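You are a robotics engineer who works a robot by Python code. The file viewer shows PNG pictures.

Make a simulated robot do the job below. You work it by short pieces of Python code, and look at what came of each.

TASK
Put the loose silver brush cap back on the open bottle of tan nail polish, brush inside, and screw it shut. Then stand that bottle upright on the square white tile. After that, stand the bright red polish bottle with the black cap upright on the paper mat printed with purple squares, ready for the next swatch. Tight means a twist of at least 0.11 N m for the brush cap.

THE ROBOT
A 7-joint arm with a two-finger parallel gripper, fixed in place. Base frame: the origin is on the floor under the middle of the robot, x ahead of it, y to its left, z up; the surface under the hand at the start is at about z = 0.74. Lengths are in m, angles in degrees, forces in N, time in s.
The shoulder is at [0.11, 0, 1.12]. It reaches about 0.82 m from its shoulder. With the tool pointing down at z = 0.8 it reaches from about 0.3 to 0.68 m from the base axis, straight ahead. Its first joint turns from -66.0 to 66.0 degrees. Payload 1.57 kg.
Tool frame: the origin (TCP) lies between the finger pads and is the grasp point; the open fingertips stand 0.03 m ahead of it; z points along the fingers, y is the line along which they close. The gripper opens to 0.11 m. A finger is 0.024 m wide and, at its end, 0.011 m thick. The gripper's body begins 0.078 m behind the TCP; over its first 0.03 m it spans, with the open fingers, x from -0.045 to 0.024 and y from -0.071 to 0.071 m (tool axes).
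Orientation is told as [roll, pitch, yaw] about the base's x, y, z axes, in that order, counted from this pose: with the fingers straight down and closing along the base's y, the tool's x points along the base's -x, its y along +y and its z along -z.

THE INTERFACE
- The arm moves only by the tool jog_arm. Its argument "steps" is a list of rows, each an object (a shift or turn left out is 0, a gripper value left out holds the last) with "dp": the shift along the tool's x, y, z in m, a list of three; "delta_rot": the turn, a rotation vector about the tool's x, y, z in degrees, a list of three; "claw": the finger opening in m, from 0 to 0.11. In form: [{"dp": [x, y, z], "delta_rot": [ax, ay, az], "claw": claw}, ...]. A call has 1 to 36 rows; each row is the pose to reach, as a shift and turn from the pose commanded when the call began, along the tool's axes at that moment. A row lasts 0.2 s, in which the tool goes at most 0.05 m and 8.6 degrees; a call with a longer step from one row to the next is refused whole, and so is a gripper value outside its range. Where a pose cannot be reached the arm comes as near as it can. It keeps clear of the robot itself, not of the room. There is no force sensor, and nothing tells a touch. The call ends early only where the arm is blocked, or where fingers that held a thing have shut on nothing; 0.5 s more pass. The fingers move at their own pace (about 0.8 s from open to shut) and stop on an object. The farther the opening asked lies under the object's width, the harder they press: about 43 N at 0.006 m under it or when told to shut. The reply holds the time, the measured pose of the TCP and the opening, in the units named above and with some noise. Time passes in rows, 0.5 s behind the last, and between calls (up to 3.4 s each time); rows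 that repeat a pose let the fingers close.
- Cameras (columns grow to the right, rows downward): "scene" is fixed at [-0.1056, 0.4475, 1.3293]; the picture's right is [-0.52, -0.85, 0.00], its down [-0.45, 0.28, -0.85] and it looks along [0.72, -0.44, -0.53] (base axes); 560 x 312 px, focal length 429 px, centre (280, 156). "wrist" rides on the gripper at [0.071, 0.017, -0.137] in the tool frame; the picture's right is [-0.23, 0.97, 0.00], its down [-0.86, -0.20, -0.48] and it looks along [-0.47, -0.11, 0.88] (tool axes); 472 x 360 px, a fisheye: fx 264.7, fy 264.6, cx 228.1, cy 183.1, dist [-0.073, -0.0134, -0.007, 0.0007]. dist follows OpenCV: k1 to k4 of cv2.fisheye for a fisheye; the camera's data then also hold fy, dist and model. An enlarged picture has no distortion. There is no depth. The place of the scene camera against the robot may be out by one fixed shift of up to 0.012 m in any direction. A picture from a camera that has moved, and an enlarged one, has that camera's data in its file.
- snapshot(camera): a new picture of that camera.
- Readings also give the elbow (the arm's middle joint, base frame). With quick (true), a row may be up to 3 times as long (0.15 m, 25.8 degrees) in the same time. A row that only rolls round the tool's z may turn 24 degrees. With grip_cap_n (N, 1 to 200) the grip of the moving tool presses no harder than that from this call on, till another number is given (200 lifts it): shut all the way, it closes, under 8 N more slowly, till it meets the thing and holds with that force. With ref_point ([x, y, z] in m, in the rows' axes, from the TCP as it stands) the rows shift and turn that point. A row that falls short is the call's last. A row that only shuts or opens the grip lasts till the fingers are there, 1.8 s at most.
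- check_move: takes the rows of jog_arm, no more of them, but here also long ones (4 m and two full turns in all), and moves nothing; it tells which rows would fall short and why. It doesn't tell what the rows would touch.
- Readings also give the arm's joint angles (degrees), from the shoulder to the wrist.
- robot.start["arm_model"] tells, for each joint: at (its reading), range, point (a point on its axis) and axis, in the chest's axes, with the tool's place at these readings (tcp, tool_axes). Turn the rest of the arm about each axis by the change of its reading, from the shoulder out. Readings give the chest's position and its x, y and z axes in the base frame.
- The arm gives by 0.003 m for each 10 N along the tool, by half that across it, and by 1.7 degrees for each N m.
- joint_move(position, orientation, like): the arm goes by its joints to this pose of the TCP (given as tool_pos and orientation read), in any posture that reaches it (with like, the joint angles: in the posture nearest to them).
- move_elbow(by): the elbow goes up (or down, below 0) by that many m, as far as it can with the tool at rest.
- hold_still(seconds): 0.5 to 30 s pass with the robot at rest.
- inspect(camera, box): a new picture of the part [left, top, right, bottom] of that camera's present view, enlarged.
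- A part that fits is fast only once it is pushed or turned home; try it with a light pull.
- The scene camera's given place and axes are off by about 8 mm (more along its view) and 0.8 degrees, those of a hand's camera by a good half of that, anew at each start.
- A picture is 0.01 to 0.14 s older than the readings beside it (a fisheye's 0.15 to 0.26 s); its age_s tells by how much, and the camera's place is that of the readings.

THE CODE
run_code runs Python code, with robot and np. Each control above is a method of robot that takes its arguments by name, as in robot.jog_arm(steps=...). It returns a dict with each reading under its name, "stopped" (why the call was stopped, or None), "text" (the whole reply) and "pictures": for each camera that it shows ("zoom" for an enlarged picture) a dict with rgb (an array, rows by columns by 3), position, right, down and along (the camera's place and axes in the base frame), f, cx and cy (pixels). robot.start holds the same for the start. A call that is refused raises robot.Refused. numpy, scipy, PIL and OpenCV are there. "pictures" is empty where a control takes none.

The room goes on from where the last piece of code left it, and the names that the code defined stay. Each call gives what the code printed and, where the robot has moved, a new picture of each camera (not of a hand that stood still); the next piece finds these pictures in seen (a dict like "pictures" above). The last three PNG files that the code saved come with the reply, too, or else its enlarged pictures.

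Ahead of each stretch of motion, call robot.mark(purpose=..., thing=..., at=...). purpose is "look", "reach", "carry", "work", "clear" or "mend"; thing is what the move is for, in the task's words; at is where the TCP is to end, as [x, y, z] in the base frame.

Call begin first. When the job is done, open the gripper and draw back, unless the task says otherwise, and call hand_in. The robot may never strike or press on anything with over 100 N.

Request:
begin()

```text
The code runs in /workdir/runs/start0.
t: 0.0
tool_pos: [0.3979, -0.0739, 1.005]
orientation: [0.0, -0.1, 0.1]
opening: 0.11
joint angles: [5.4, 19.1, -0.3, 126.8, 0.2, 34.1, -5.8]
elbow: [0.2456, -0.0125, 1.431]
chest position: [0.1111, -0.0006, 1.1188]
chest axes: [[1.0, 0.0, 0.0], [0.0, 1.0, 0.0], [0.0, 0.0, 1.0]]
at 0 s; pictures: scene, wrist
```

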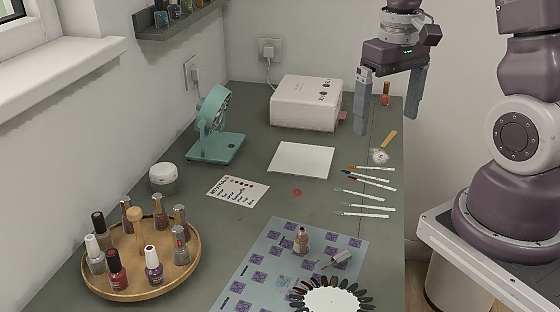

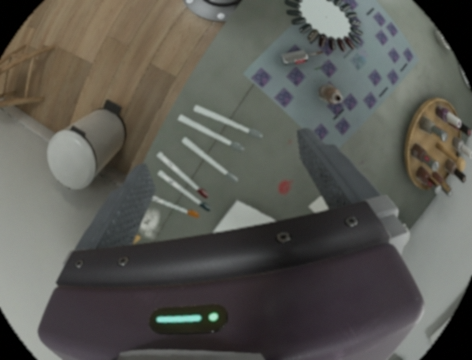

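```python
from PIL import Image
import cv2
print(robot.start['text'])
print(robot.start['arm_model'])
for k,v in robot.start['pictures'].items():
    print(k,{a:b for a,b in v.items() if a!='rgb'})
Z={}
def zoom(cam,box,name):
    r=robot.inspect(camera=cam,box=box)
    p=r['pictures']['zoom']; Z[name]=p
    Image.fromarray(p['rgb']).save(name+'.png')
    print(name,p['rgb'].shape,{a:b for a,b in p.items() if a!='rgb'})
    return p
zoom('scene',[270,210,370,290],'s_mat')
zoom('scene',[70,180,210,310],'s_tray')
zoom('scene',[180,120,400,240],'s_tile')
```

```text
t: 0.0
tool_pos: [0.3979, -0.0739, 1.005]
orientation: [0.0, -0.1, 0.1]
opening: 0.11
joint angles: [5.4, 19.1, -0.3, 126.8, 0.2, 34.1, -5.8]
elbow: [0.2456, -0.0125, 1.431]
chest position: [0.1111, -0.0006, 1.1188]
chest axes: [[1.0, 0.0, 0.0], [0.0, 1.0, 0.0], [0.0, 0.0, 1.0]]
{'at': [5.39, 19.07, -0.28, 126.83, 0.16, 34.09, -5.8], 'range': [[-64.0, 64.0], [-84.0, 118.0], [-147.0, 147.0], [2.0, 147.0], [-164.0, 164.0], [-115.0, 115.0], [-172.0, 172.0]], 'point': [[0.0, 0.0, -0.114], [0.0, 0.0, 0.0], [0.0328, -0.0031, 0.0954], [0.1348, -0.0129, 0.3091], [0.2004, -0.0194, 0.2597], [0.2881, -0.075, 0.1225], [0.2881, -0.075, 0.0585]], 'axis': [[0.0, 0.0, -1.0], [0.094, 0.9956, 0.0], [0.3253, -0.0307, 0.9451], [0.0987, 0.9951, -0.0016], [0.5577, -0.0566, -0.8281], [0.101, 0.9949, 0.0], [0.0001, 0.0, -1.0]], 'slides': [False, False, False, False, False, False, False], 'tcp': [0.2881, -0.075, -0.1145], 'tool_axes': [[-1.0, -0.0001, -0.0001], [-0.0001, 1.0, 0.0], [0.0001, 0.0, -1.0]]}
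scene {'position': array([-0.1056,  0.4475,  1.3293]), 'right': array([-0.5236, -0.8519,  0.    ]), 'down': array([-0.4499,  0.2765, -0.8492]), 'along': array([ 0.7235, -0.4447, -0.5281]), 'f': 428.6, 'cx': 280.0, 'cy': 156.0, 'age_s': 0.052}
wrist {'position': array([ 0.3258, -0.0588,  1.1428]), 'right': array([ 0.2262,  0.9741, -0.    ]), 'down': array([ 0.8554, -0.1986,  0.4783]), 'along': array([ 0.4659, -0.1082, -0.8783]), 'f': 264.7, 'cx': 228.1, 'cy': 183.1, 'fy': 264.6, 'dist': array([-0.073 , -0.0134, -0.007 ,  0.0007]), 'model': 'fisheye', 'age_s': 0.178}
s_mat (312, 560, 3) {'position': array([-0.1056,  0.4475,  1.3293]), 'right': array([-0.5236, -0.8519,  0.    ]), 'down': array([-0.4499,  0.2765, -0.8492]), 'along': array([ 0.7235, -0.4447, -0.5281]), 'f': 1671.6, 'cx': 124.0, 'cy': -210.6, 'age_s': 0.052}
s_tray (312, 560, 3) {'position': array([-0.1056,  0.4475,  1.3293]), 'right': array([-0.5236, -0.8519,  0.    ]), 'down': array([-0.4499,  0.2765, -0.8492]), 'along': array([ 0.7235, -0.4447, -0.5281]), 'f': 1028.7, 'cx': 616.0, 'cy': -57.6, 'age_s': 0.052}
s_tile (312, 560, 3) {'position': array([-0.1056,  0.4475,  1.3293]), 'right': array([-0.5236, -0.8519,  0.    ]), 'down': array([-0.4499,  0.2765, -0.8492]), 'along': array([ 0.7235, -0.4447, -0.5281]), 'f': 1091.0, 'cx': 254.5, 'cy': 94.9, 'age_s': 0.052}
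at 0 s; pictures: s_mat.png, s_tray.png, s_tile.png
```

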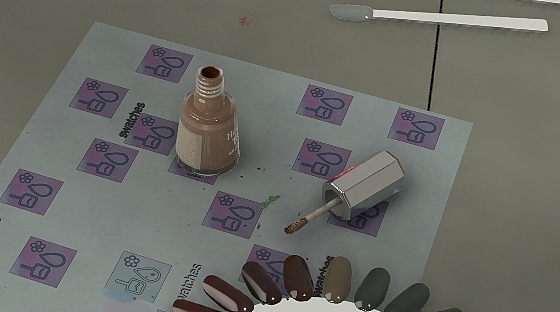

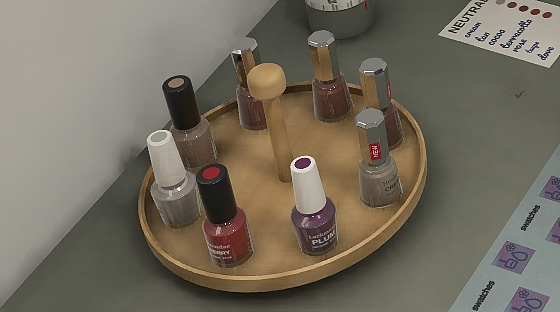

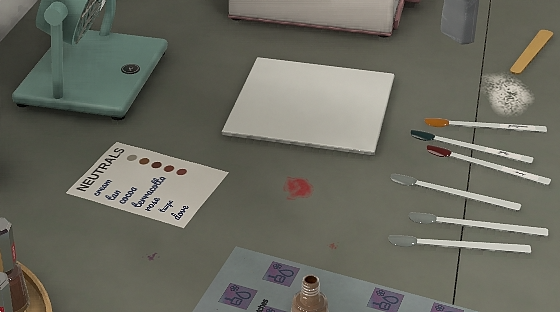

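```python
def save(name,p,s=2):
    im=Image.fromarray(p['rgb']); im=im.resize((im.width*s,im.height*s),Image.BICUBIC); im.save(name+'.png')
def zoom(cam,box,name,s=2,pr=True):
    r=robot.inspect(camera=cam,box=[int(round(b)) for b in box])
    p=r['pictures']['zoom']; Z[name]=p
    save(name,p,s)
    if pr: print(name,p['rgb'].shape,{a:b for a,b in p.items() if a!='rgb'})
    return p
zoom('scene',[275,220,325,262],'s_bot')
zoom('scene',[312,240,362,276],'s_cap')
zoom('wrist',[270,35,360,120],'w_mat')
```

```text
s_bot (312, 560, 3) {'position': array([-0.1056,  0.4475,  1.3293]), 'right': array([-0.5236, -0.8519,  0.    ]), 'down': array([-0.4499,  0.2765, -0.8492]), 'along': array([ 0.7235, -0.4447, -0.5281]), 'f': 3183.9, 'cx': 131.4, 'cy': -475.4, 'age_s': 0.052}
s_cap (312, 560, 3) {'position': array([-0.1056,  0.4475,  1.3293]), 'right': array([-0.5236, -0.8519,  0.    ]), 'down': array([-0.4499,  0.2765, -0.8492]), 'along': array([ 0.7235, -0.4447, -0.5281]), 'f': 3714.6, 'cx': -214.0, 'cy': -728.0, 'age_s': 0.052}
w_mat (472, 472, 3) {'position': array([ 0.3258, -0.0588,  1.1428]), 'right': array([ 0.2262,  0.9741, -0.    ]), 'down': array([ 0.8554, -0.1986,  0.4783]), 'along': array([ 0.4659, -0.1082, -0.8783]), 'f': 928.7, 'cx': -152.5, 'cy': 700.8, 'age_s': 0.178}
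at 0 s; pictures: s_bot.png, s_cap.png, w_mat.png
```

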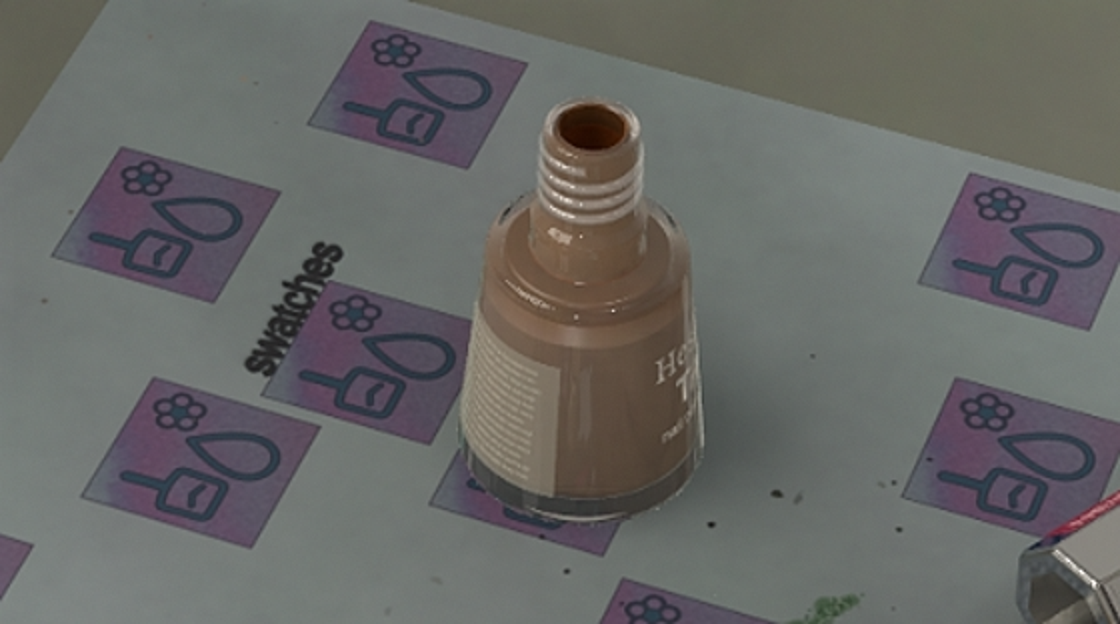

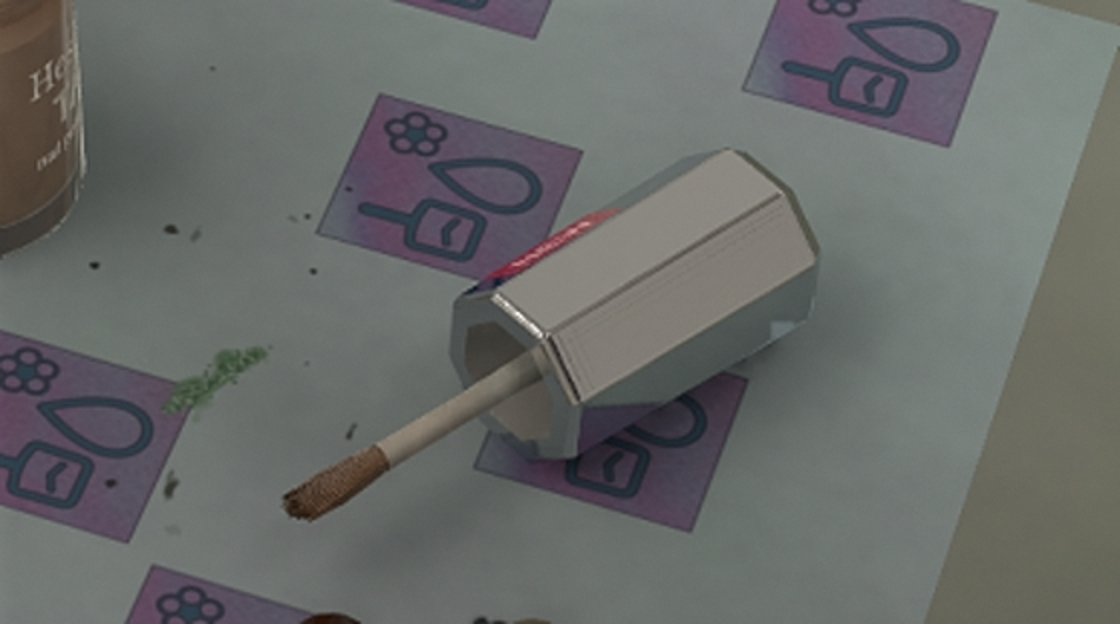

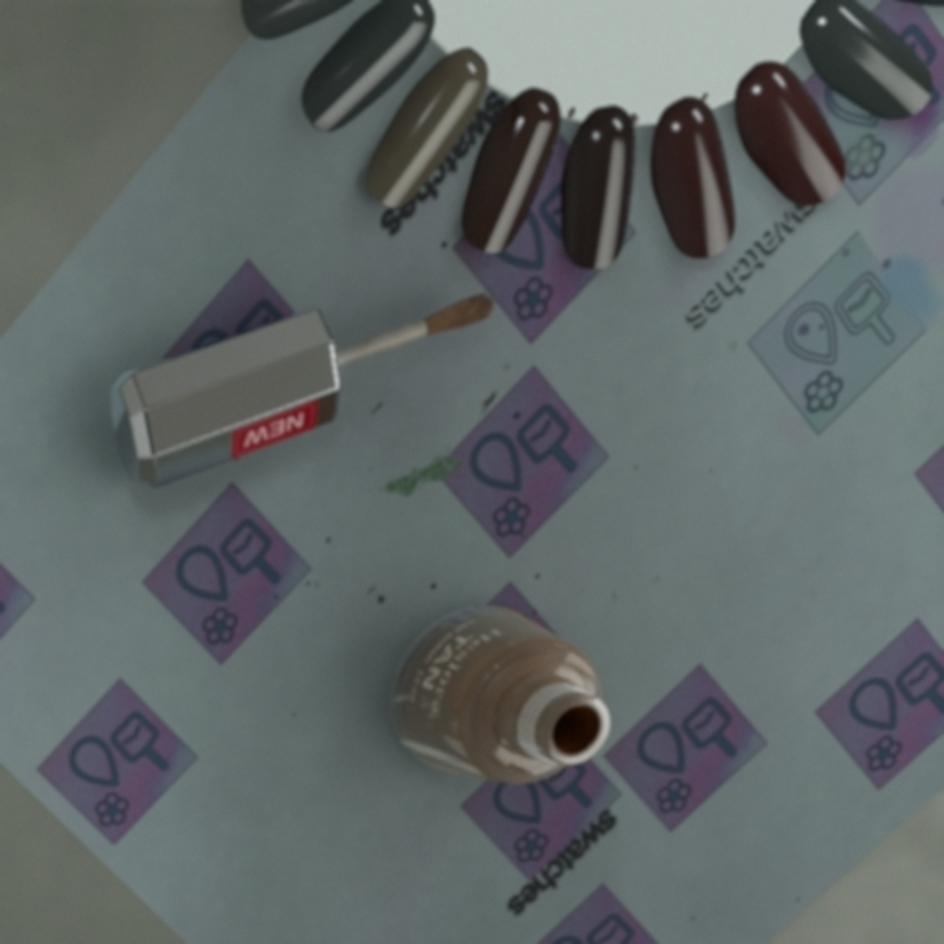

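```python
from scipy.spatial.transform import Rotation as Rot
np.set_printoptions(precision=4,suppress=True,linewidth=150)
def ray(p,u,v,s=2):
    u=u/s; v=v/s
    d=p['right']*(u-p['cx'])/p['f']+p['down']*(v-p['cy'])/p['f']+p['along']
    return np.array(p['position']),d/np.linalg.norm(d)
def onz(p,u,v,z,s=2):
    o,d=ray(p,u,v,s); return o+d*(z-o[2])/d[2]
def tri(*rays):
    A=np.zeros((3,3));b=np.zeros(3)
    for o,d in rays:
        M=np.eye(3)-np.outer(d,d);A+=M;b+=M@o
    x=np.linalg.solve(A,b)
    return x,[float(np.linalg.norm(np.cross(x-o,d)).round(4)) for o,d in rays]
def proj(p,X,s=2):
    d=np.asarray(X)-p['position']
    z=d@p['along']
    return np.stack([(d@p['right'])/z*p['f']+p['cx'],(d@p['down'])/z*p['f']+p['cy']],-1)*s
print('mouth',tri(ray(Z['s_bot'],592,126),ray(Z['w_mat'],577,731)))
print('tip',tri(ray(Z['s_cap'],292,508),ray(Z['w_mat'],491,305)))
print('dot',tri(ray(Z['s_bot'],711,524),ray(Z['w_mat'],433,586)))
print('dot2',tri(ray(Z['s_bot'],777,494),ray(Z['w_mat'],381,599)))
print('corner',tri(ray(Z['s_cap'],692,531),ray(Z['w_mat'],248,260)))
print('corner',tri(ray(Z['s_bot'],52,256),ray(Z['w_mat'],878,788)))
zoom('scene',[0,0,560,312],'s_all')
zoom('wrist',[230,0,472,200],'w_right')
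zoom('wrist',[395,90,472,200],'w_tray')
```

```text
mouth (array([0.4122, 0.0854, 0.7767]), [0.0065, 0.0065])
tip (array([0.3413, 0.0887, 0.7304]), [0.0063, 0.0063])
dot (array([0.3905, 0.0793, 0.7201]), [0.0063, 0.0063])
dot2 (array([0.3905, 0.0687, 0.72  ]), [0.0064, 0.0064])
corner (array([0.3236, 0.0471, 0.719 ]), [0.0062, 0.0062])
corner (array([0.4407, 0.1491, 0.7625]), [0.0058, 0.0058])
s_all (312, 560, 3) {'position': array([-0.1056,  0.4475,  1.3293]), 'right': array([-0.5236, -0.8519,  0.    ]), 'down': array([-0.4499,  0.2765, -0.8492]), 'along': array([ 0.7235, -0.4447, -0.5281]), 'f': 428.6, 'cx': 280.0, 'cy': 156.0, 'age_s': 0.052}
w_right (472, 472, 3) {'position': array([ 0.3258, -0.0588,  1.1428]), 'right': array([ 0.2262,  0.9741, -0.    ]), 'down': array([ 0.8554, -0.1986,  0.4783]), 'along': array([ 0.4659, -0.1082, -0.8783]), 'f': 209.0, 'cx': 23.6, 'cy': 448.0, 'age_s': 0.178}
w_tray (472, 472, 3) {'position': array([ 0.3258, -0.0588,  1.1428]), 'right': array([ 0.2262,  0.9741, -0.    ]), 'down': array([ 0.8554, -0.1986,  0.4783]), 'along': array([ 0.4659, -0.1082, -0.8783]), 'f': 209.0, 'cx': 23.6, 'cy': 448.0, 'age_s': 0.178}
at 0 s; pictures: s_all.png, w_right.png, w_tray.png
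```

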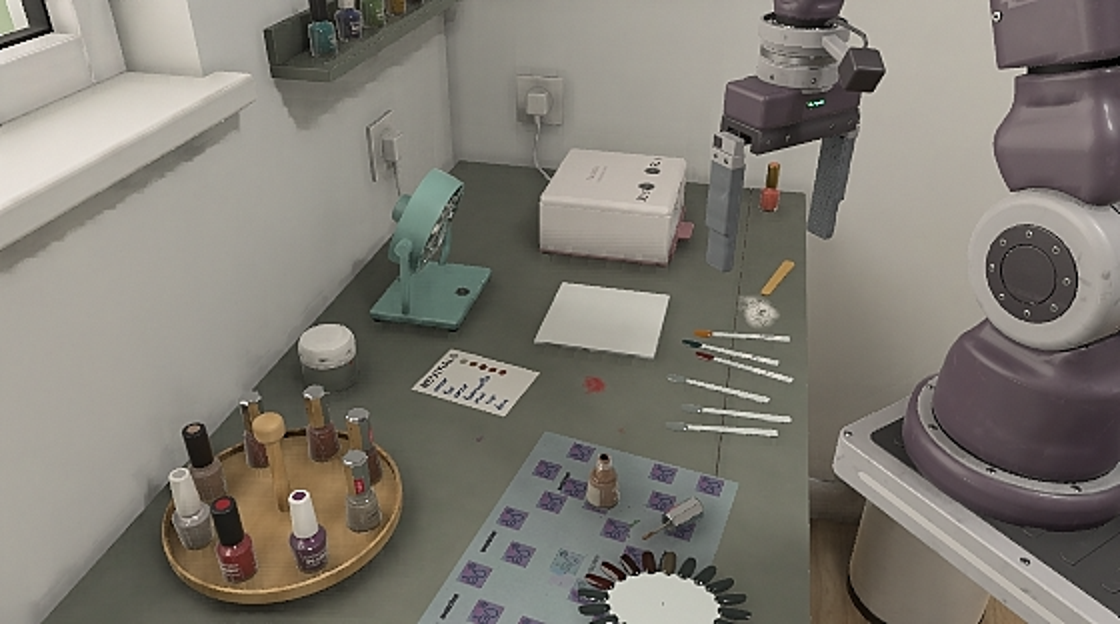

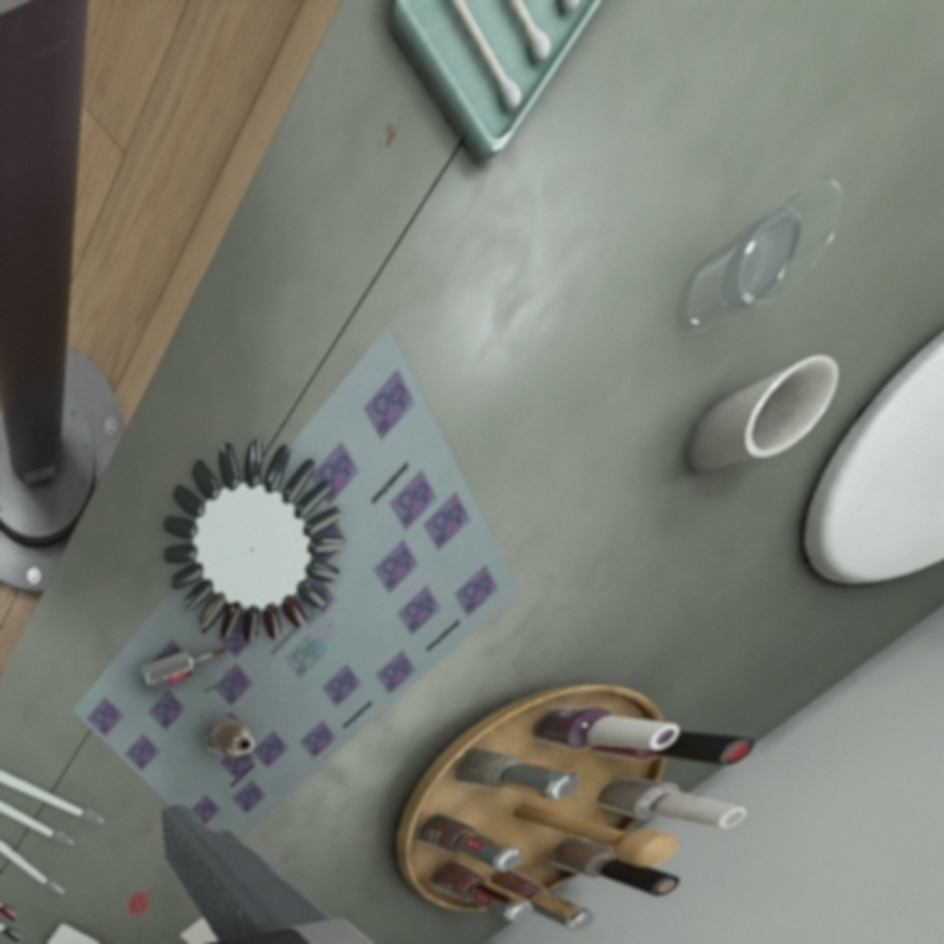

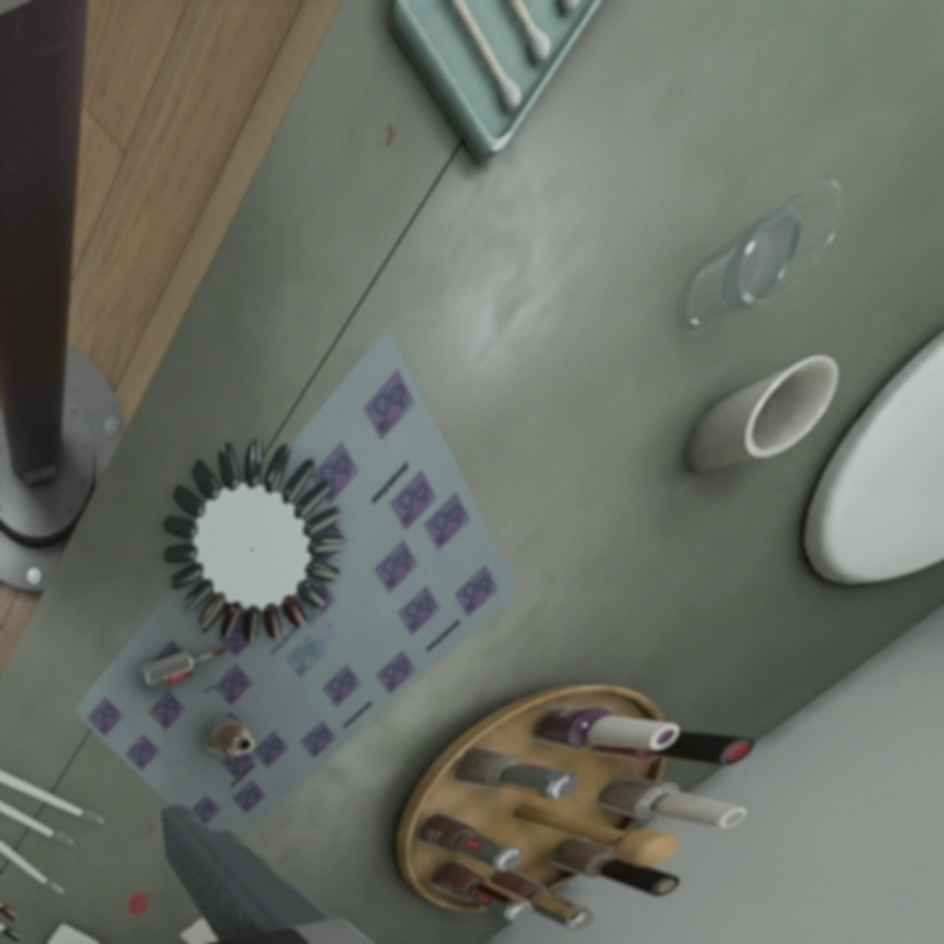

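```python
for i in range(4):
    r=robot.snapshot(camera='wrist')
    print({k:v for k,v in r.items() if k not in('pictures',)})
    p=r['pictures']['wrist']; print(repr(p['position'].tolist()),p['right'].tolist(),p['along'].tolist())
zoom('scene',[340,0,450,140],'s_grip')
zoom('wrist',[60,100,420,290],'w_fing')
zoom('wrist',[240,0,400,150],'w_mat2')
```

```text
{'stopped': None, 'text': 'taken', 'taken': ''}
[0.3258, -0.0588, 1.1428] [0.2262, 0.9741, -0.0] [0.4659, -0.1082, -0.8783]
{'stopped': None, 'text': 'taken', 'taken': ''}
[0.3258, -0.0588, 1.1428] [0.2262, 0.9741, -0.0] [0.4659, -0.1082, -0.8783]
{'stopped': None, 'text': 'taken', 'taken': ''}
[0.3258, -0.0588, 1.1428] [0.2262, 0.9741, -0.0] [0.4659, -0.1082, -0.8783]
{'stopped': None, 'text': 'taken', 'taken': ''}
[0.3258, -0.0588, 1.1428] [0.2262, 0.9741, -0.0] [0.4659, -0.1082, -0.8783]
s_grip (312, 560, 3) {'position': array([-0.1056,  0.4475,  1.3293]), 'right': array([-0.5236, -0.8519,  0.    ]), 'down': array([-0.4499,  0.2765, -0.8492]), 'along': array([ 0.7235, -0.4447, -0.5281]), 'f': 955.2, 'cx': 23.7, 'cy': 347.7, 'age_s': 0.052}
w_fing (472, 472, 3) {'position': array([ 0.3258, -0.0588,  1.1428]), 'right': array([ 0.2262,  0.9741, -0.    ]), 'down': array([ 0.8554, -0.1986,  0.4783]), 'along': array([ 0.4659, -0.1082, -0.8783]), 'f': 242.8, 'cx': 208.7, 'cy': 216.4, 'age_s': 0.178}
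w_mat2 (472, 472, 3) {'position': array([ 0.3258, -0.0588,  1.1428]), 'right': array([ 0.2262,  0.9741, -0.    ]), 'down': array([ 0.8554, -0.1986,  0.4783]), 'along': array([ 0.4659, -0.1082, -0.8783]), 'f': 396.2, 'cx': -18.0, 'cy': 521.7, 'age_s': 0.178}
at 0 s; pictures: s_grip.png, w_fing.png, w_mat2.png
```

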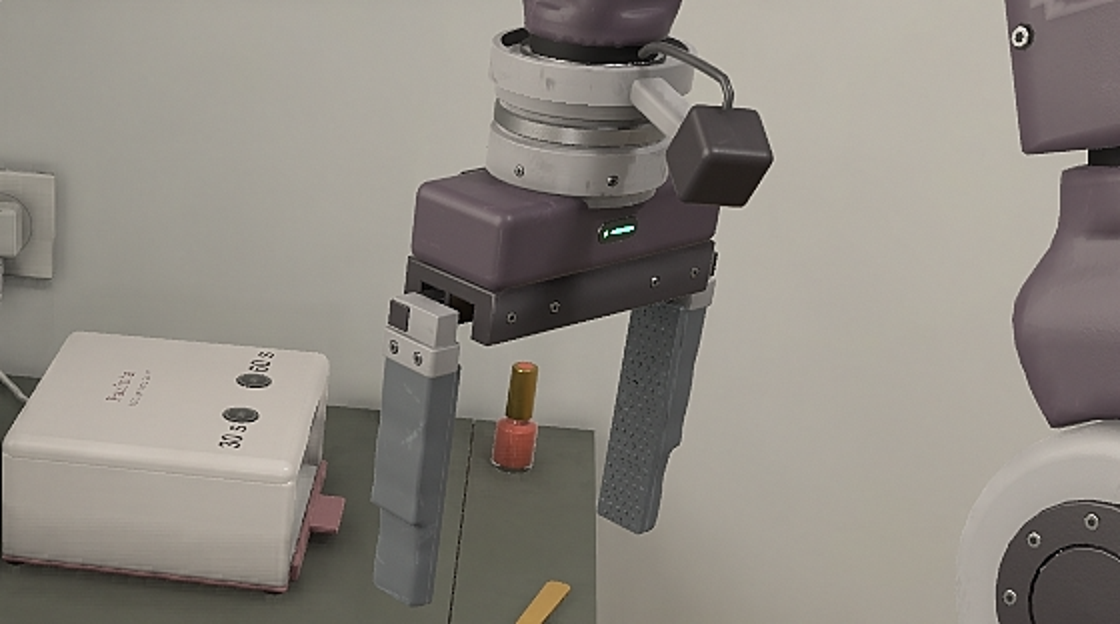

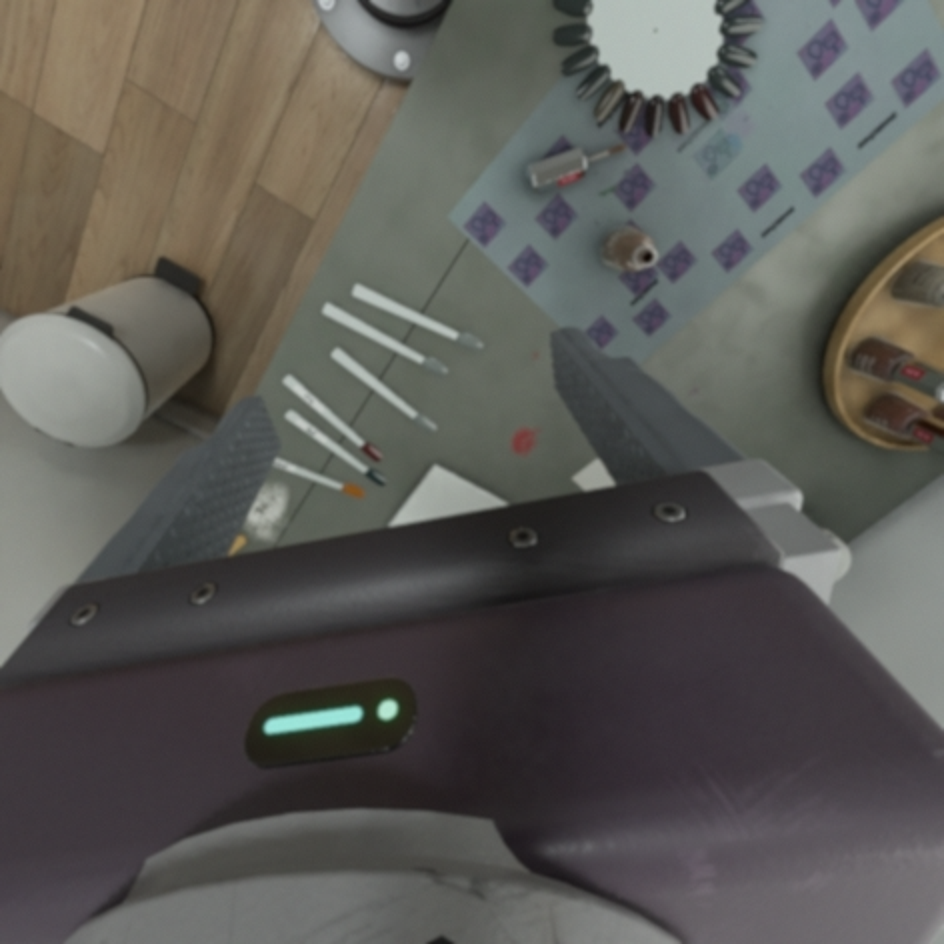

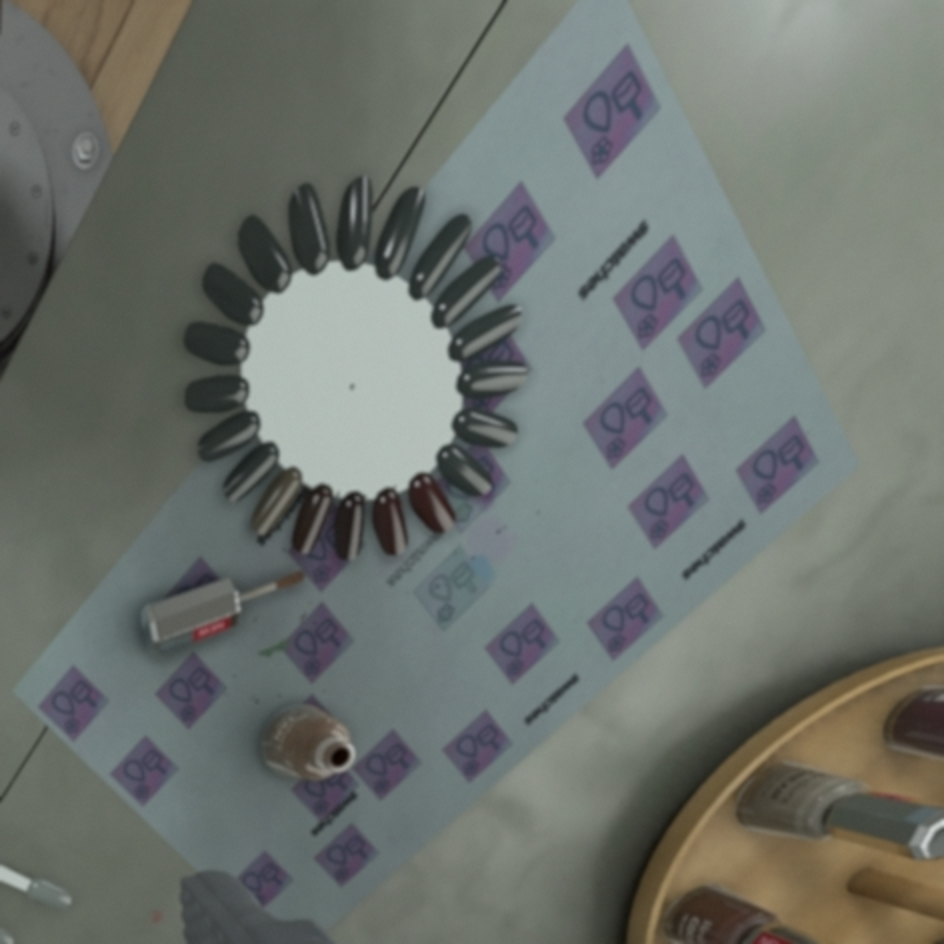

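```python
V=[]  # views
def grab(cam,box,grp):
    p=robot.inspect(camera=cam,box=[int(round(b)) for b in box])['pictures']['zoom']
    p=dict(p); p['cam']=cam; p['grp']=grp; V.append(p); return p
for b in [[235,210,329,263],[290,222,384,275],[205,259,299,312],[280,259,374,312],[192,165,286,218],[262,170,356,223]]:
    grab('scene',b,'S')
for b in [[242,50,312,120],[295,60,365,130],[330,5,415,90],[290,90,360,160],[255,155,325,225]]:
    grab('wrist',b,'W0')
def Rc(p):
    M=np.stack([p['right'],p['down'],p['along']],1); u,s,vt=np.linalg.svd(M); return u@vt
p0=robot.start['pictures']['wrist']
R0=np.diag([-1.,1,-1])
Rm=R0.T@Rc(p0); tm=np.array([0.071,0.017,-0.137])
print(Rm.T)
cal={'scene':np.zeros(6),'wrist':np.zeros(6),'z':0.74}
def pose(p,cal_=None,cam=None):
    c=(cal_ or cal)[cam or p['cam']]
    R=Rc(p); return np.array(p['position'])+R@c[:3], R@Rot.from_rotvec(c[3:]).as_matrix()
def P(p,X,cal_=None):
    o,R=pose(p,cal_); d=(np.asarray(X)-o)@R
    return np.stack([d[...,0]/d[...,2]*p['f']+p['cx'],d[...,1]/d[...,2]*p['f']+p['cy']],-1)
def RAY(p,u,v,s=2):
    o,R=pose(p); d=R@np.array([(u/s-p['cx'])/p['f'],(v/s-p['cy'])/p['f'],1]); return o,d/np.linalg.norm(d)
def ONZ(p,u,v,z=None,s=2):
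    z=cal['z'] if z is None else z
    o,d=RAY(p,u,v,s); return o+d*(z-o[2])/d[2]
def ortho(p,x0,x1,y0,y1,res,z=None):
    z=cal['z'] if z is None else z
    xs=np.arange(x1,x0,-res); ys=np.arange(y1,y0,-res)
    X,Y=np.meshgrid(xs,ys,indexing='ij')
    uv=(P(p,np.stack([X,Y,np.full_like(X,z)],-1))-0.5).astype(np.float32)
    im=cv2.remap(p['rgb'],uv[...,0],uv[...,1],cv2.INTER_CUBIC)
    h,w=p['rgb'].shape[:2]
    m=(uv[...,0]>1)&(uv[...,0]<w-2)&(uv[...,1]>1)&(uv[...,1]<h-2)
    return im,m
def mosaic(grp,*a,**k):
    out=None
    for p in V:
        if p['grp']!=grp: continue
        im,m=ortho(p,*a,**k)
        if out is None: out=np.zeros_like(im)
        out[m]=im[m]
    return out
for k in Z: Z[k]=dict(Z[k]); Z[k]['cam']='scene' if k[0]=='s' else 'wrist'
A=(0.25,0.62,-0.08,0.33,0.0004)
Image.fromarray(mosaic('S',*A)).save('oS.png');Image.fromarray(mosaic('W0',*A)).save('oW.png')
```

```text
[[-0.2262  0.9741  0.    ]
 [-0.8554 -0.1986 -0.4783]
 [-0.4659 -0.1082  0.8782]]
at 0 s; pictures: oS.png, oW.png
```

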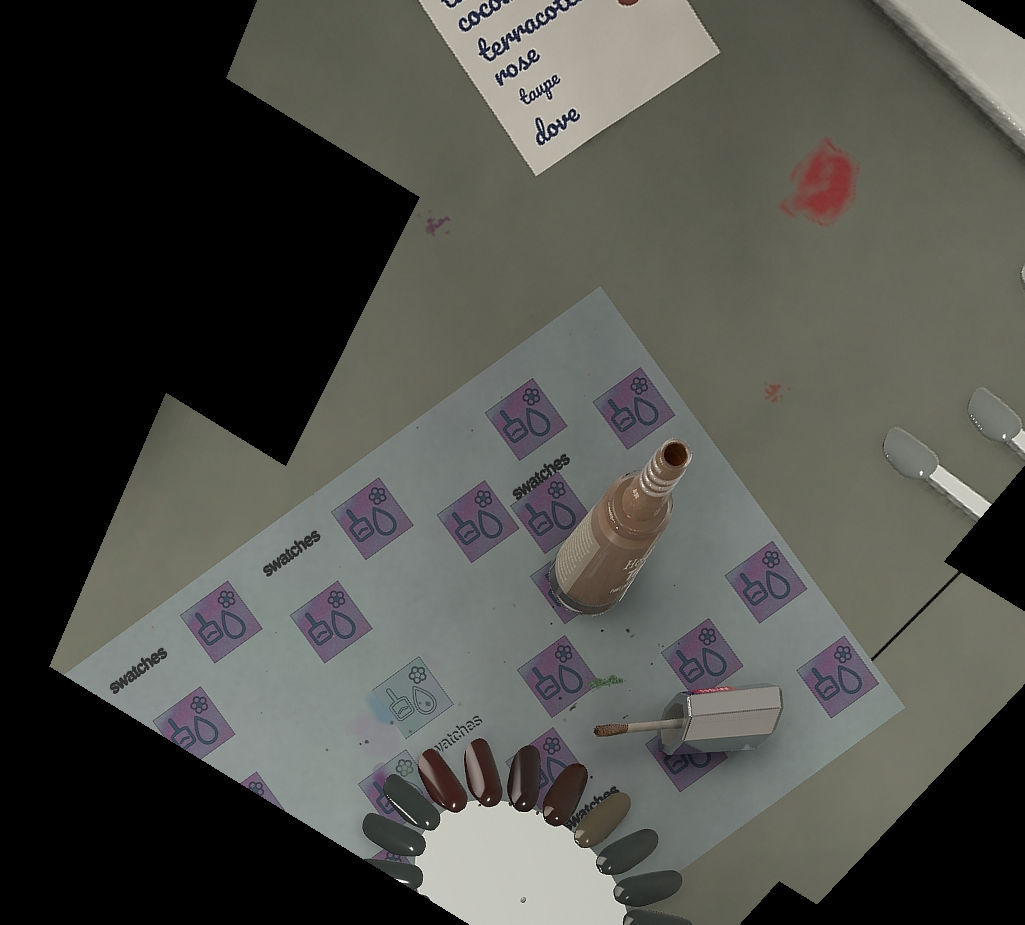

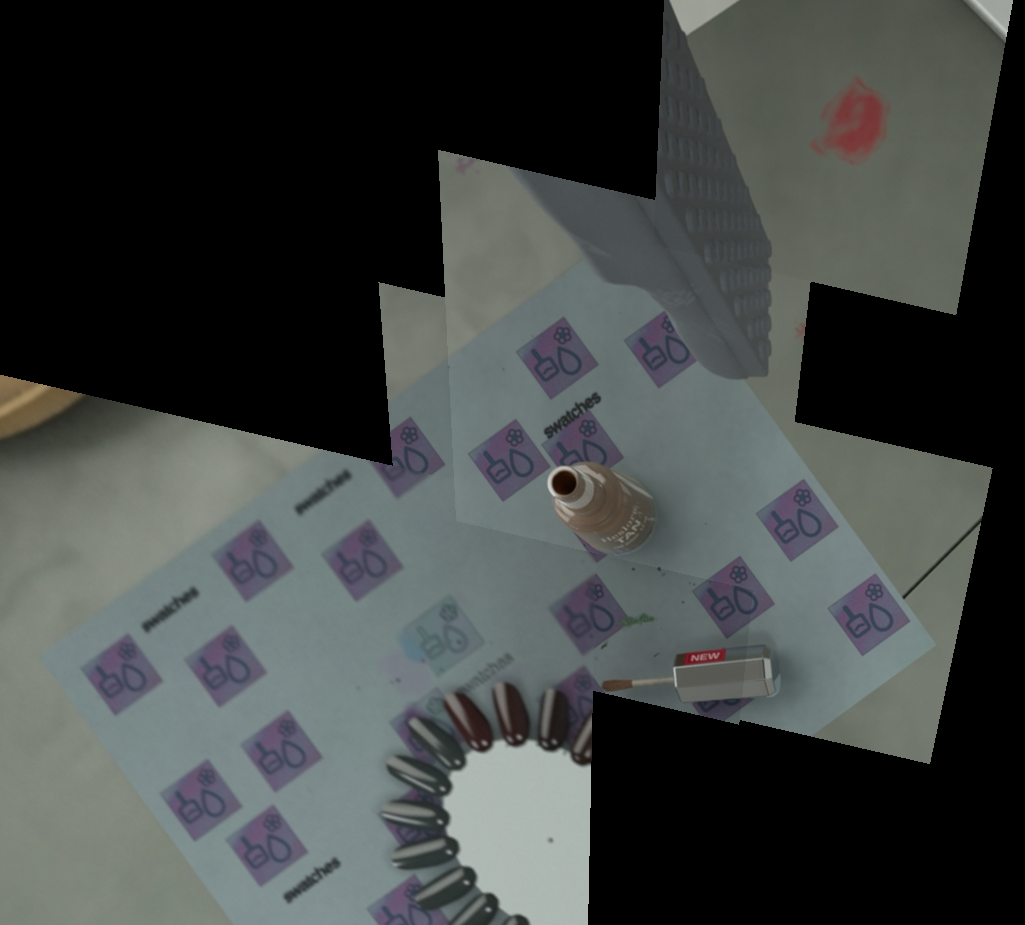

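```python
def zoom(cam,box,name,s=2,pr=False):
    r=robot.inspect(camera=cam,box=[int(round(b)) for b in box])
    p=dict(r['pictures']['zoom']); p['cam']=cam; Z[name]=p
    save(name,p,s)
    return p
zoom('scene',[360,38,440,84],'s_led0')
zoom('scene',[345,90,430,140],'s_tips0')
zoom('wrist',[110,100,340,215],'w_tips0')
```

```text
at 0 s; pictures: s_led0.png, s_tips0.png, w_tips0.png
```

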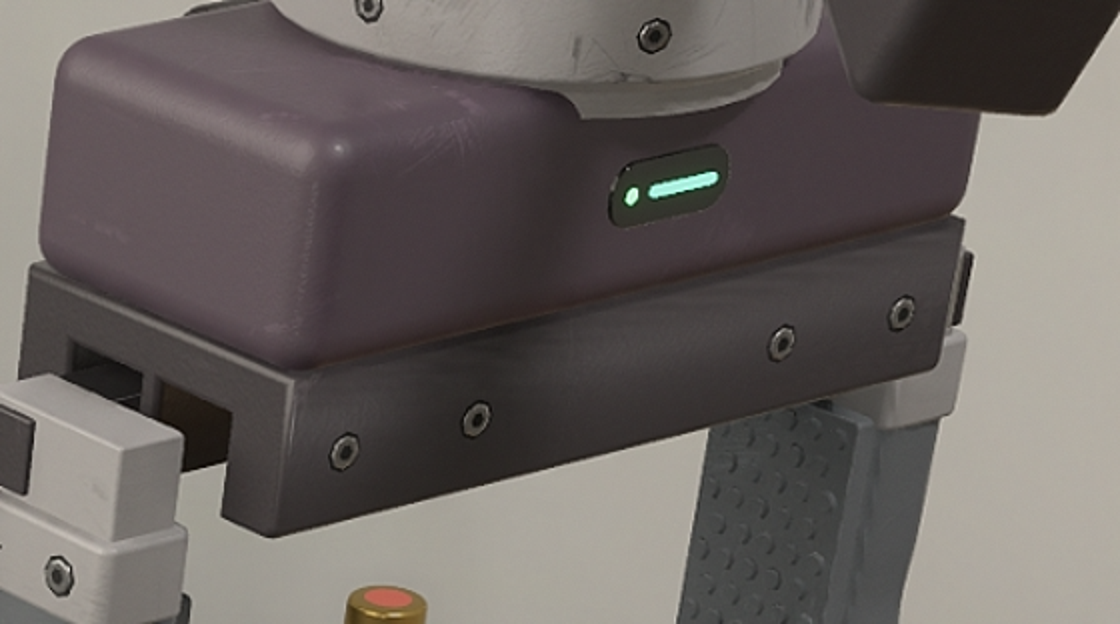

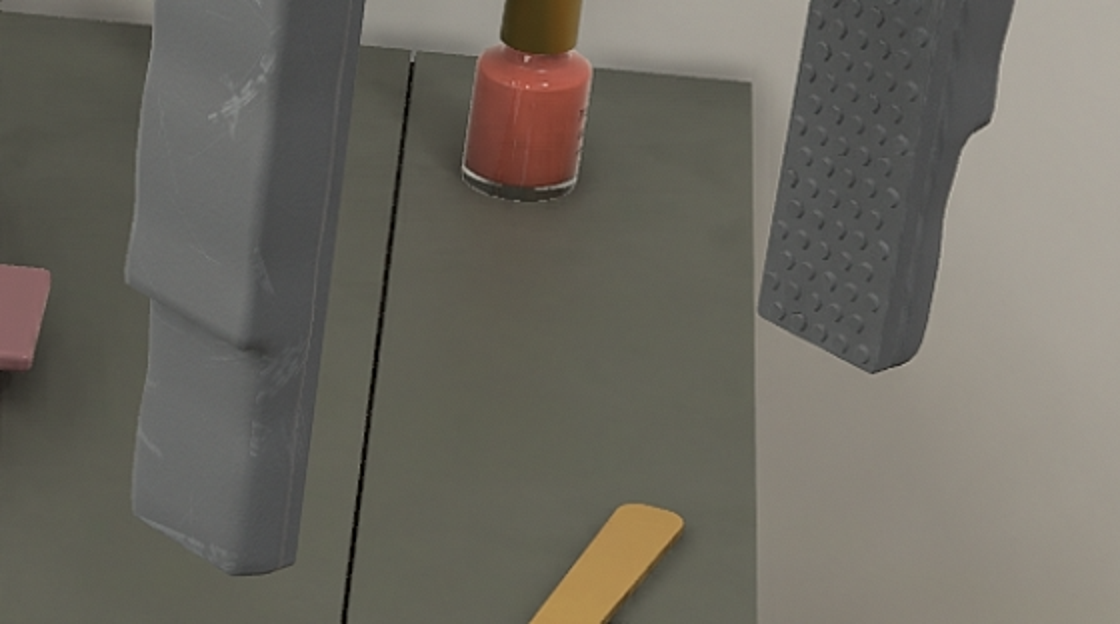

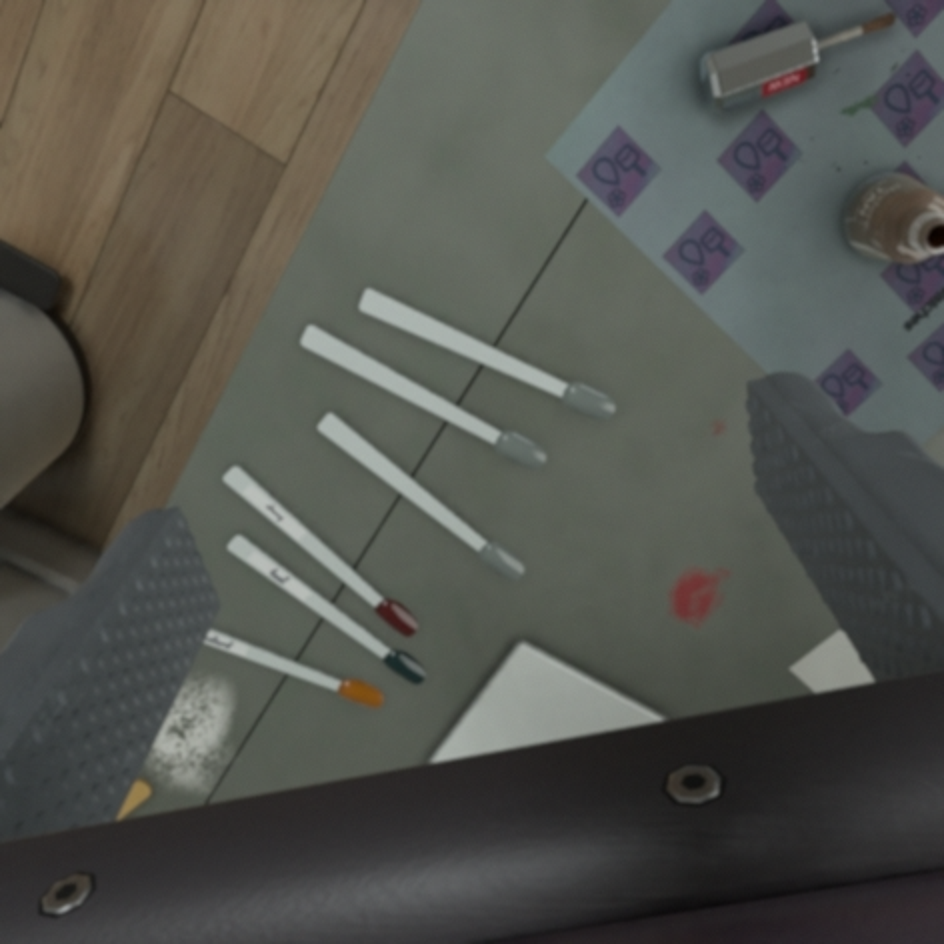

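```python
from scipy.optimize import least_squares
def toolpose(p):
    R=Rc(p)@Rm.T; return np.array(p['position'])-R@tm,R
T0=toolpose(p0)
# landmarks from the scene ortho picture (col,row)
lm_px=[(526,419),(634,408),(372,518),(478,521),(221,621),(331,621),(194,720),(558,676),(766,582),(838,677),(703,650),(415,698),(541,476),(292,553),(138,670),(822,183),(436,224),(773,392),(557,126),(517,68)]
LM=[]
for c,r in lm_px:
    X=np.array([0.62-r*0.0004,0.33-c*0.0004,0.74])
    best=None
    for p in V:
        if p['grp']!='S': continue
        uv=P(p,X); h,w=p['rgb'].shape[:2]
        m=min(uv[0],w-uv[0],uv[1],h-uv[1])
        if best is None or m>best[0]: best=(m,p,uv)
    LM.append({'p':best[1],'uv':best[2]})
def lmX(l,cal_=None):
    c=cal_ or cal
    o,R=pose(l['p'],c); p=l['p']; d=R@np.array([(l['uv'][0]-p['cx'])/p['f'],(l['uv'][1]-p['cy'])/p['f'],1]); return o+d*(c['z']-o[2])/d[2]
def patch(p,X,n,res):
    g=(np.arange(2*n+1)-n)*res
    A,B=np.meshgrid(g,g,indexing='ij')
    W=X+np.stack([A,B,0*A],-1)
    o,R=pose(p)
    if (X-o)@R[:,2]<0.02: return None,None
    uv=(P(p,W)-0.5).astype(np.float32)
    h,w=p['rgb'].shape[:2]
    m=(uv[...,0]>0)&(uv[...,0]<w-1)&(uv[...,1]>0)&(uv[...,1]<h-1)
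    im=cv2.remap(p['rgb'].astype(np.float32)[...,1],uv[...,0],uv[...,1],cv2.INTER_CUBIC,borderMode=cv2.BORDER_REPLICATE)
    im=cv2.GaussianBlur(im,(0,0),1.5)-cv2.GaussianBlur(im,(0,0),12)
    return im,m
def match(grp,off=(0,0),search=0.006,thr=0.8,res=0.0002):
    out=[]; n=65; s=int(search/res)
    for i,l in enumerate(LM):
        X=lmX(l); t,_=patch(l['p'],X,n,res); best=None
        for p in V:
            if p['grp']!=grp: continue
            X2=X+np.array([off[0],off[1],0])
            im,m=patch(p,X2,n+s,res)
            if im is None or m[s:-s,s:-s].mean()<0.9: continue
            c=cv2.matchTemplate(im,t,cv2.TM_CCOEFF_NORMED)
            a,b=np.unravel_index(c.argmax(),c.shape)
            if not(0<a<2*s and 0<b<2*s): continue
            da=0.5*(c[a-1,b]-c[a+1,b])/(c[a-1,b]-2*c[a,b]+c[a+1,b]); db=0.5*(c[a,b-1]-c[a,b+1])/(c[a,b-1]-2*c[a,b]+c[a,b+1])
            Xm=X2+np.array([(a+da-s)*res,(b+db-s)*res,0])
            if best is None or c[a,b]>best[0]: best=(c[a,b],p,P(p,Xm),Xm-X)
        if best and best[0]>thr: out.append((i,best[1],best[2],best[0],best[3]))
    return out
OBS={'W0':match('W0',off=(0.0245,-0.0125))}
for o in OBS['W0']: print(o[0],round(float(o[3]),2),o[4])
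# tool features: (view, toolpose, name, u,v (2x), sigma px)
TF=[]
for nme,uv in zip(['s+2','s+1','s-1','s-2','led'],[(346,452),(477,419),(783,344),(903,314),(631.5,196)]): TF.append((Z['s_led0'],T0,nme,uv,1.0))
for nme,uv in zip(['s+2','s+1','s-1','s-2','led'],[(670,511),(523,536),(203,593),(83,613),(387.5,709.5)]): TF.append((Z['w_fing'],T0,nme,uv,0.7))
TF+= [(Z['w_tips0'],T0,'s+1',(694,782),0.7),(Z['w_tips0'],T0,'s-1',(66,892),0.7)]
TF+= [(Z['s_tips0'],T0,'f+-',(872,373),2),(Z['s_tips0'],T0,'f--',(758,314),2),(Z['s_tips0'],T0,'f++',(294,565),2)]
TF+= [(Z['w_tips0'],T0,'f+-',(178,507),2),(Z['w_tips0'],T0,'f--',(221,603),2),(Z['w_tips0'],T0,'f++',(749,381),2)]
def tfX(nme,q):
    if nme=='led': return q[4:7]
    sg=lambda c:1 if c=='+' else -1
    if nme[0]=='s': return np.array([q[0],sg(nme[1])*q[int(nme[2])],q[3]])
    return np.array([sg(nme[1])*q[7],sg(nme[2])*q[8],q[9]])
q0=np.array([0.02,0.028,0.05,-0.085,0.023,0.007,-0.11,0.011,0.055,0.03]); qs=np.array([.01]*7+[0.002,0.001,0.001])
def BA(pr=True,sp=0.0003,sr=0.0008):
    global cal,Q,DG
    G=list(OBS)
    def un(x): return {'scene':x[:6],'wrist':x[6:12],'z':0.74+x[12]},q0+x[13:23],x[23:].reshape(-1,6)
    def f(x,split=False):
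        c,q,dg=un(x); r=[];r2=[]
        Xs=[lmX(l,c) for l in LM]
        for k,g in enumerate(G):
            c2=dict(c); c2['wrist']=c['wrist']+dg[k]
            for i,p,uv,_,_ in OBS[g]:
                d=np.linalg.norm(Xs[i]-p['position'])
                r.append((P(p,Xs[i],c2)-uv)/p['f']*d/0.00015)
        for p,T,nme,uv,sg in TF:
            r2.append((P(p,T[0]+T[1]@tfX(nme,q),c)-np.array(uv)/2)/sg)
        if split: return np.array(r),np.array(r2)
        pri=[x[:3]/0.011,x[3:6]/0.012,x[6:9]/0.004,x[9:12]/0.007,[x[12]/0.006],x[13:23]/qs,(dg[:,:3]/sp).ravel(),(dg[:,3:]/sr).ravel()]
        return np.concatenate([np.ravel(r),np.ravel(r2)]+pri)
    s=least_squares(f,np.zeros(23+6*len(G)),x_scale=0.001,loss='soft_l1',f_scale=2)
    cal,Q,dg=un(s.x); DG=dict(zip(G,dg))
    sd=np.sqrt(np.diag(np.linalg.inv(s.jac.T@s.jac)))
    if pr:
        r,r2=f(s.x,True)
        print(cal,'\nQ',Q,'\nsd',sd[:13],'\ndg',dg,'\nrms',r.std(),np.abs(r).max(),r2.std(),np.abs(r2).max())
BA()
OBS={'W0':match('W0')}
BA()
print('mouth',tri(RAY(Z['s_bot'],592,126),RAY(Z['w_mat'],577,731)))
print('tip',tri(RAY(Z['s_cap'],294,506),RAY(Z['w_mat'],491,305)))
print('bristle start',tri(RAY(Z['s_cap'],380,459),RAY(Z['w_mat'],428,326)))
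```

```text
0 0.92 [ 0.0245 -0.0125  0.    ]
3 0.91 [ 0.0245 -0.0125  0.    ]
4 0.84 [ 0.0244 -0.0126  0.    ]
5 0.84 [ 0.0245 -0.0125  0.    ]
7 0.93 [ 0.0246 -0.0125  0.    ]
8 0.92 [ 0.0248 -0.0125  0.    ]
9 0.92 [ 0.0249 -0.0125  0.    ]
10 0.94 [ 0.0248 -0.0125  0.    ]
12 0.96 [ 0.0246 -0.0125  0.    ]
13 0.85 [ 0.0244 -0.0125  0.    ]
14 0.88 [ 0.0244 -0.0127  0.    ]
15 0.94 [ 0.0245 -0.0123  0.    ]
{'scene': array([-0.0059, -0.0132,  0.0155,  0.0009, -0.0004, -0.0026]), 'wrist': array([ 0.0033,  0.0001, -0.0043,  0.0008, -0.0008, -0.0018]), 'z': np.float64(0.7401554767954178)} 
Q [ 0.0234  0.025   0.0456 -0.0864  0.0246  0.0065 -0.1102  0.0114  0.0555  0.0303] 
sd [0.0028 0.0012 0.0082 0.0007 0.0024 0.0014 0.0002 0.0006 0.0021 0.0018 0.0016 0.0019 0.0028] 
dg [[ 0.0001 -0.      0.0001 -0.     -0.     -0.0001]] 
rms 0.35123717070240834 0.64302009948549 0.2603721484905093 0.7218926452755373
{'scene': array([-0.0058, -0.0132,  0.0155,  0.0009, -0.0005, -0.0026]), 'wrist': array([ 0.0033,  0.0001, -0.0043,  0.0009, -0.0006, -0.0018]), 'z': np.float64(0.7401922360564516)} 
Q [ 0.0234  0.025   0.0456 -0.0864  0.0246  0.0064 -0.1102  0.0114  0.0555  0.0303] 
sd [0.0028 0.0012 0.0082 0.0007 0.0024 0.0014 0.0002 0.0006 0.0021 0.0018 0.0016 0.0019 0.0028] 
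dg [[ 0.     -0.      0.0001  0.     -0.     -0.0001]] 
rms 0.3754057345698391 0.8462762989967579 0.2591549525193415 0.7184754923764558
mouth (array([0.4125, 0.0873, 0.7943]), [0.0001, 0.0001])
tip (array([0.3436, 0.0898, 0.7508]), [0.0001, 0.0001])
bristle start (array([0.3443, 0.0783, 0.7508]), [0.0002, 0.0002])
at 0 s; pictures: none, as the robot has not moved
```

```python
def T2(a,ua,b,ub): 
    x,e=tri(RAY(Z[a],*ua),RAY(Z[b],*ub)); return x,e
for ua,ub in [((499,291),(334,386)),((548,332),(329,344)),((728,150),(153,452)),((780,194),(149,410)),((585,399),(319,312)),((815,258),(135,374))]:
    print(T2('s_cap',ua,'w_mat',ub))
print('tile',[ONZ(Z['s_tile'],u,v,0.746,s=1) for u,v in [(257,57),(394,73),(375,152),(222,133)]])
zoom('scene',[84,228,170,300],'s_red')
zoom('scene',[140,185,210,275],'s_silver')
zoom('wrist',[278,44,326,70],'w_cap')
print('red top',tri(RAY(Z['s_tray'],212,172,1),RAY(Z['w_right'],739,749)))
print('plum top',tri(RAY(Z['s_tray'],303,162,1),RAY(Z['w_right'],665,738)))
print('white top',tri(RAY(Z['s_tray'],159,137,1),RAY(Z['w_right'],733,817)))
print('knob',tri(RAY(Z['s_tray'],266,80,1),RAY(Z['w_right'],648,848)))
print('silver top',tri(RAY(Z['s_tray'],370,117,1),RAY(Z['w_right'],562,786)))
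print('black top',tri(RAY(Z['s_tray'],176,83,1),RAY(Z['w_right'],666,885)))
```

```text
(array([0.35  , 0.0585, 0.7596]), [0.0002, 0.0002])
(array([0.3428, 0.0579, 0.7597]), [0.0, 0.0])
(array([0.3533, 0.0249, 0.7604]), [0.0003, 0.0003])
(array([0.3457, 0.0246, 0.7603]), [0.0004, 0.0004])
(array([0.3371, 0.0575, 0.7549]), [0.0005, 0.0005])
(array([0.3398, 0.0239, 0.7554]), [0.0001, 0.0001])
tile [array([ 0.7844, -0.0951,  0.746 ]), array([ 0.6806, -0.2008,  0.746 ]), array([ 0.574, -0.096,  0.746]), array([0.6765, 0.0109, 0.746 ])]
red top (array([0.4831, 0.4084, 0.8385]), [0.001, 0.001])
plum top (array([0.4625, 0.3537, 0.8382]), [0.0001, 0.0001])
white top (array([0.5392, 0.4319, 0.8374]), [0.0005, 0.0005])
knob (array([0.5397, 0.3544, 0.8554]), [0.0002, 0.0002])
silver top (array([0.4847, 0.2985, 0.8358]), [0.0004, 0.0004])
black top (array([0.5939, 0.4093, 0.8374]), [0.0007, 0.0007])
at 0 s; pictures: s_red.png, s_silver.png, w_cap.png
```

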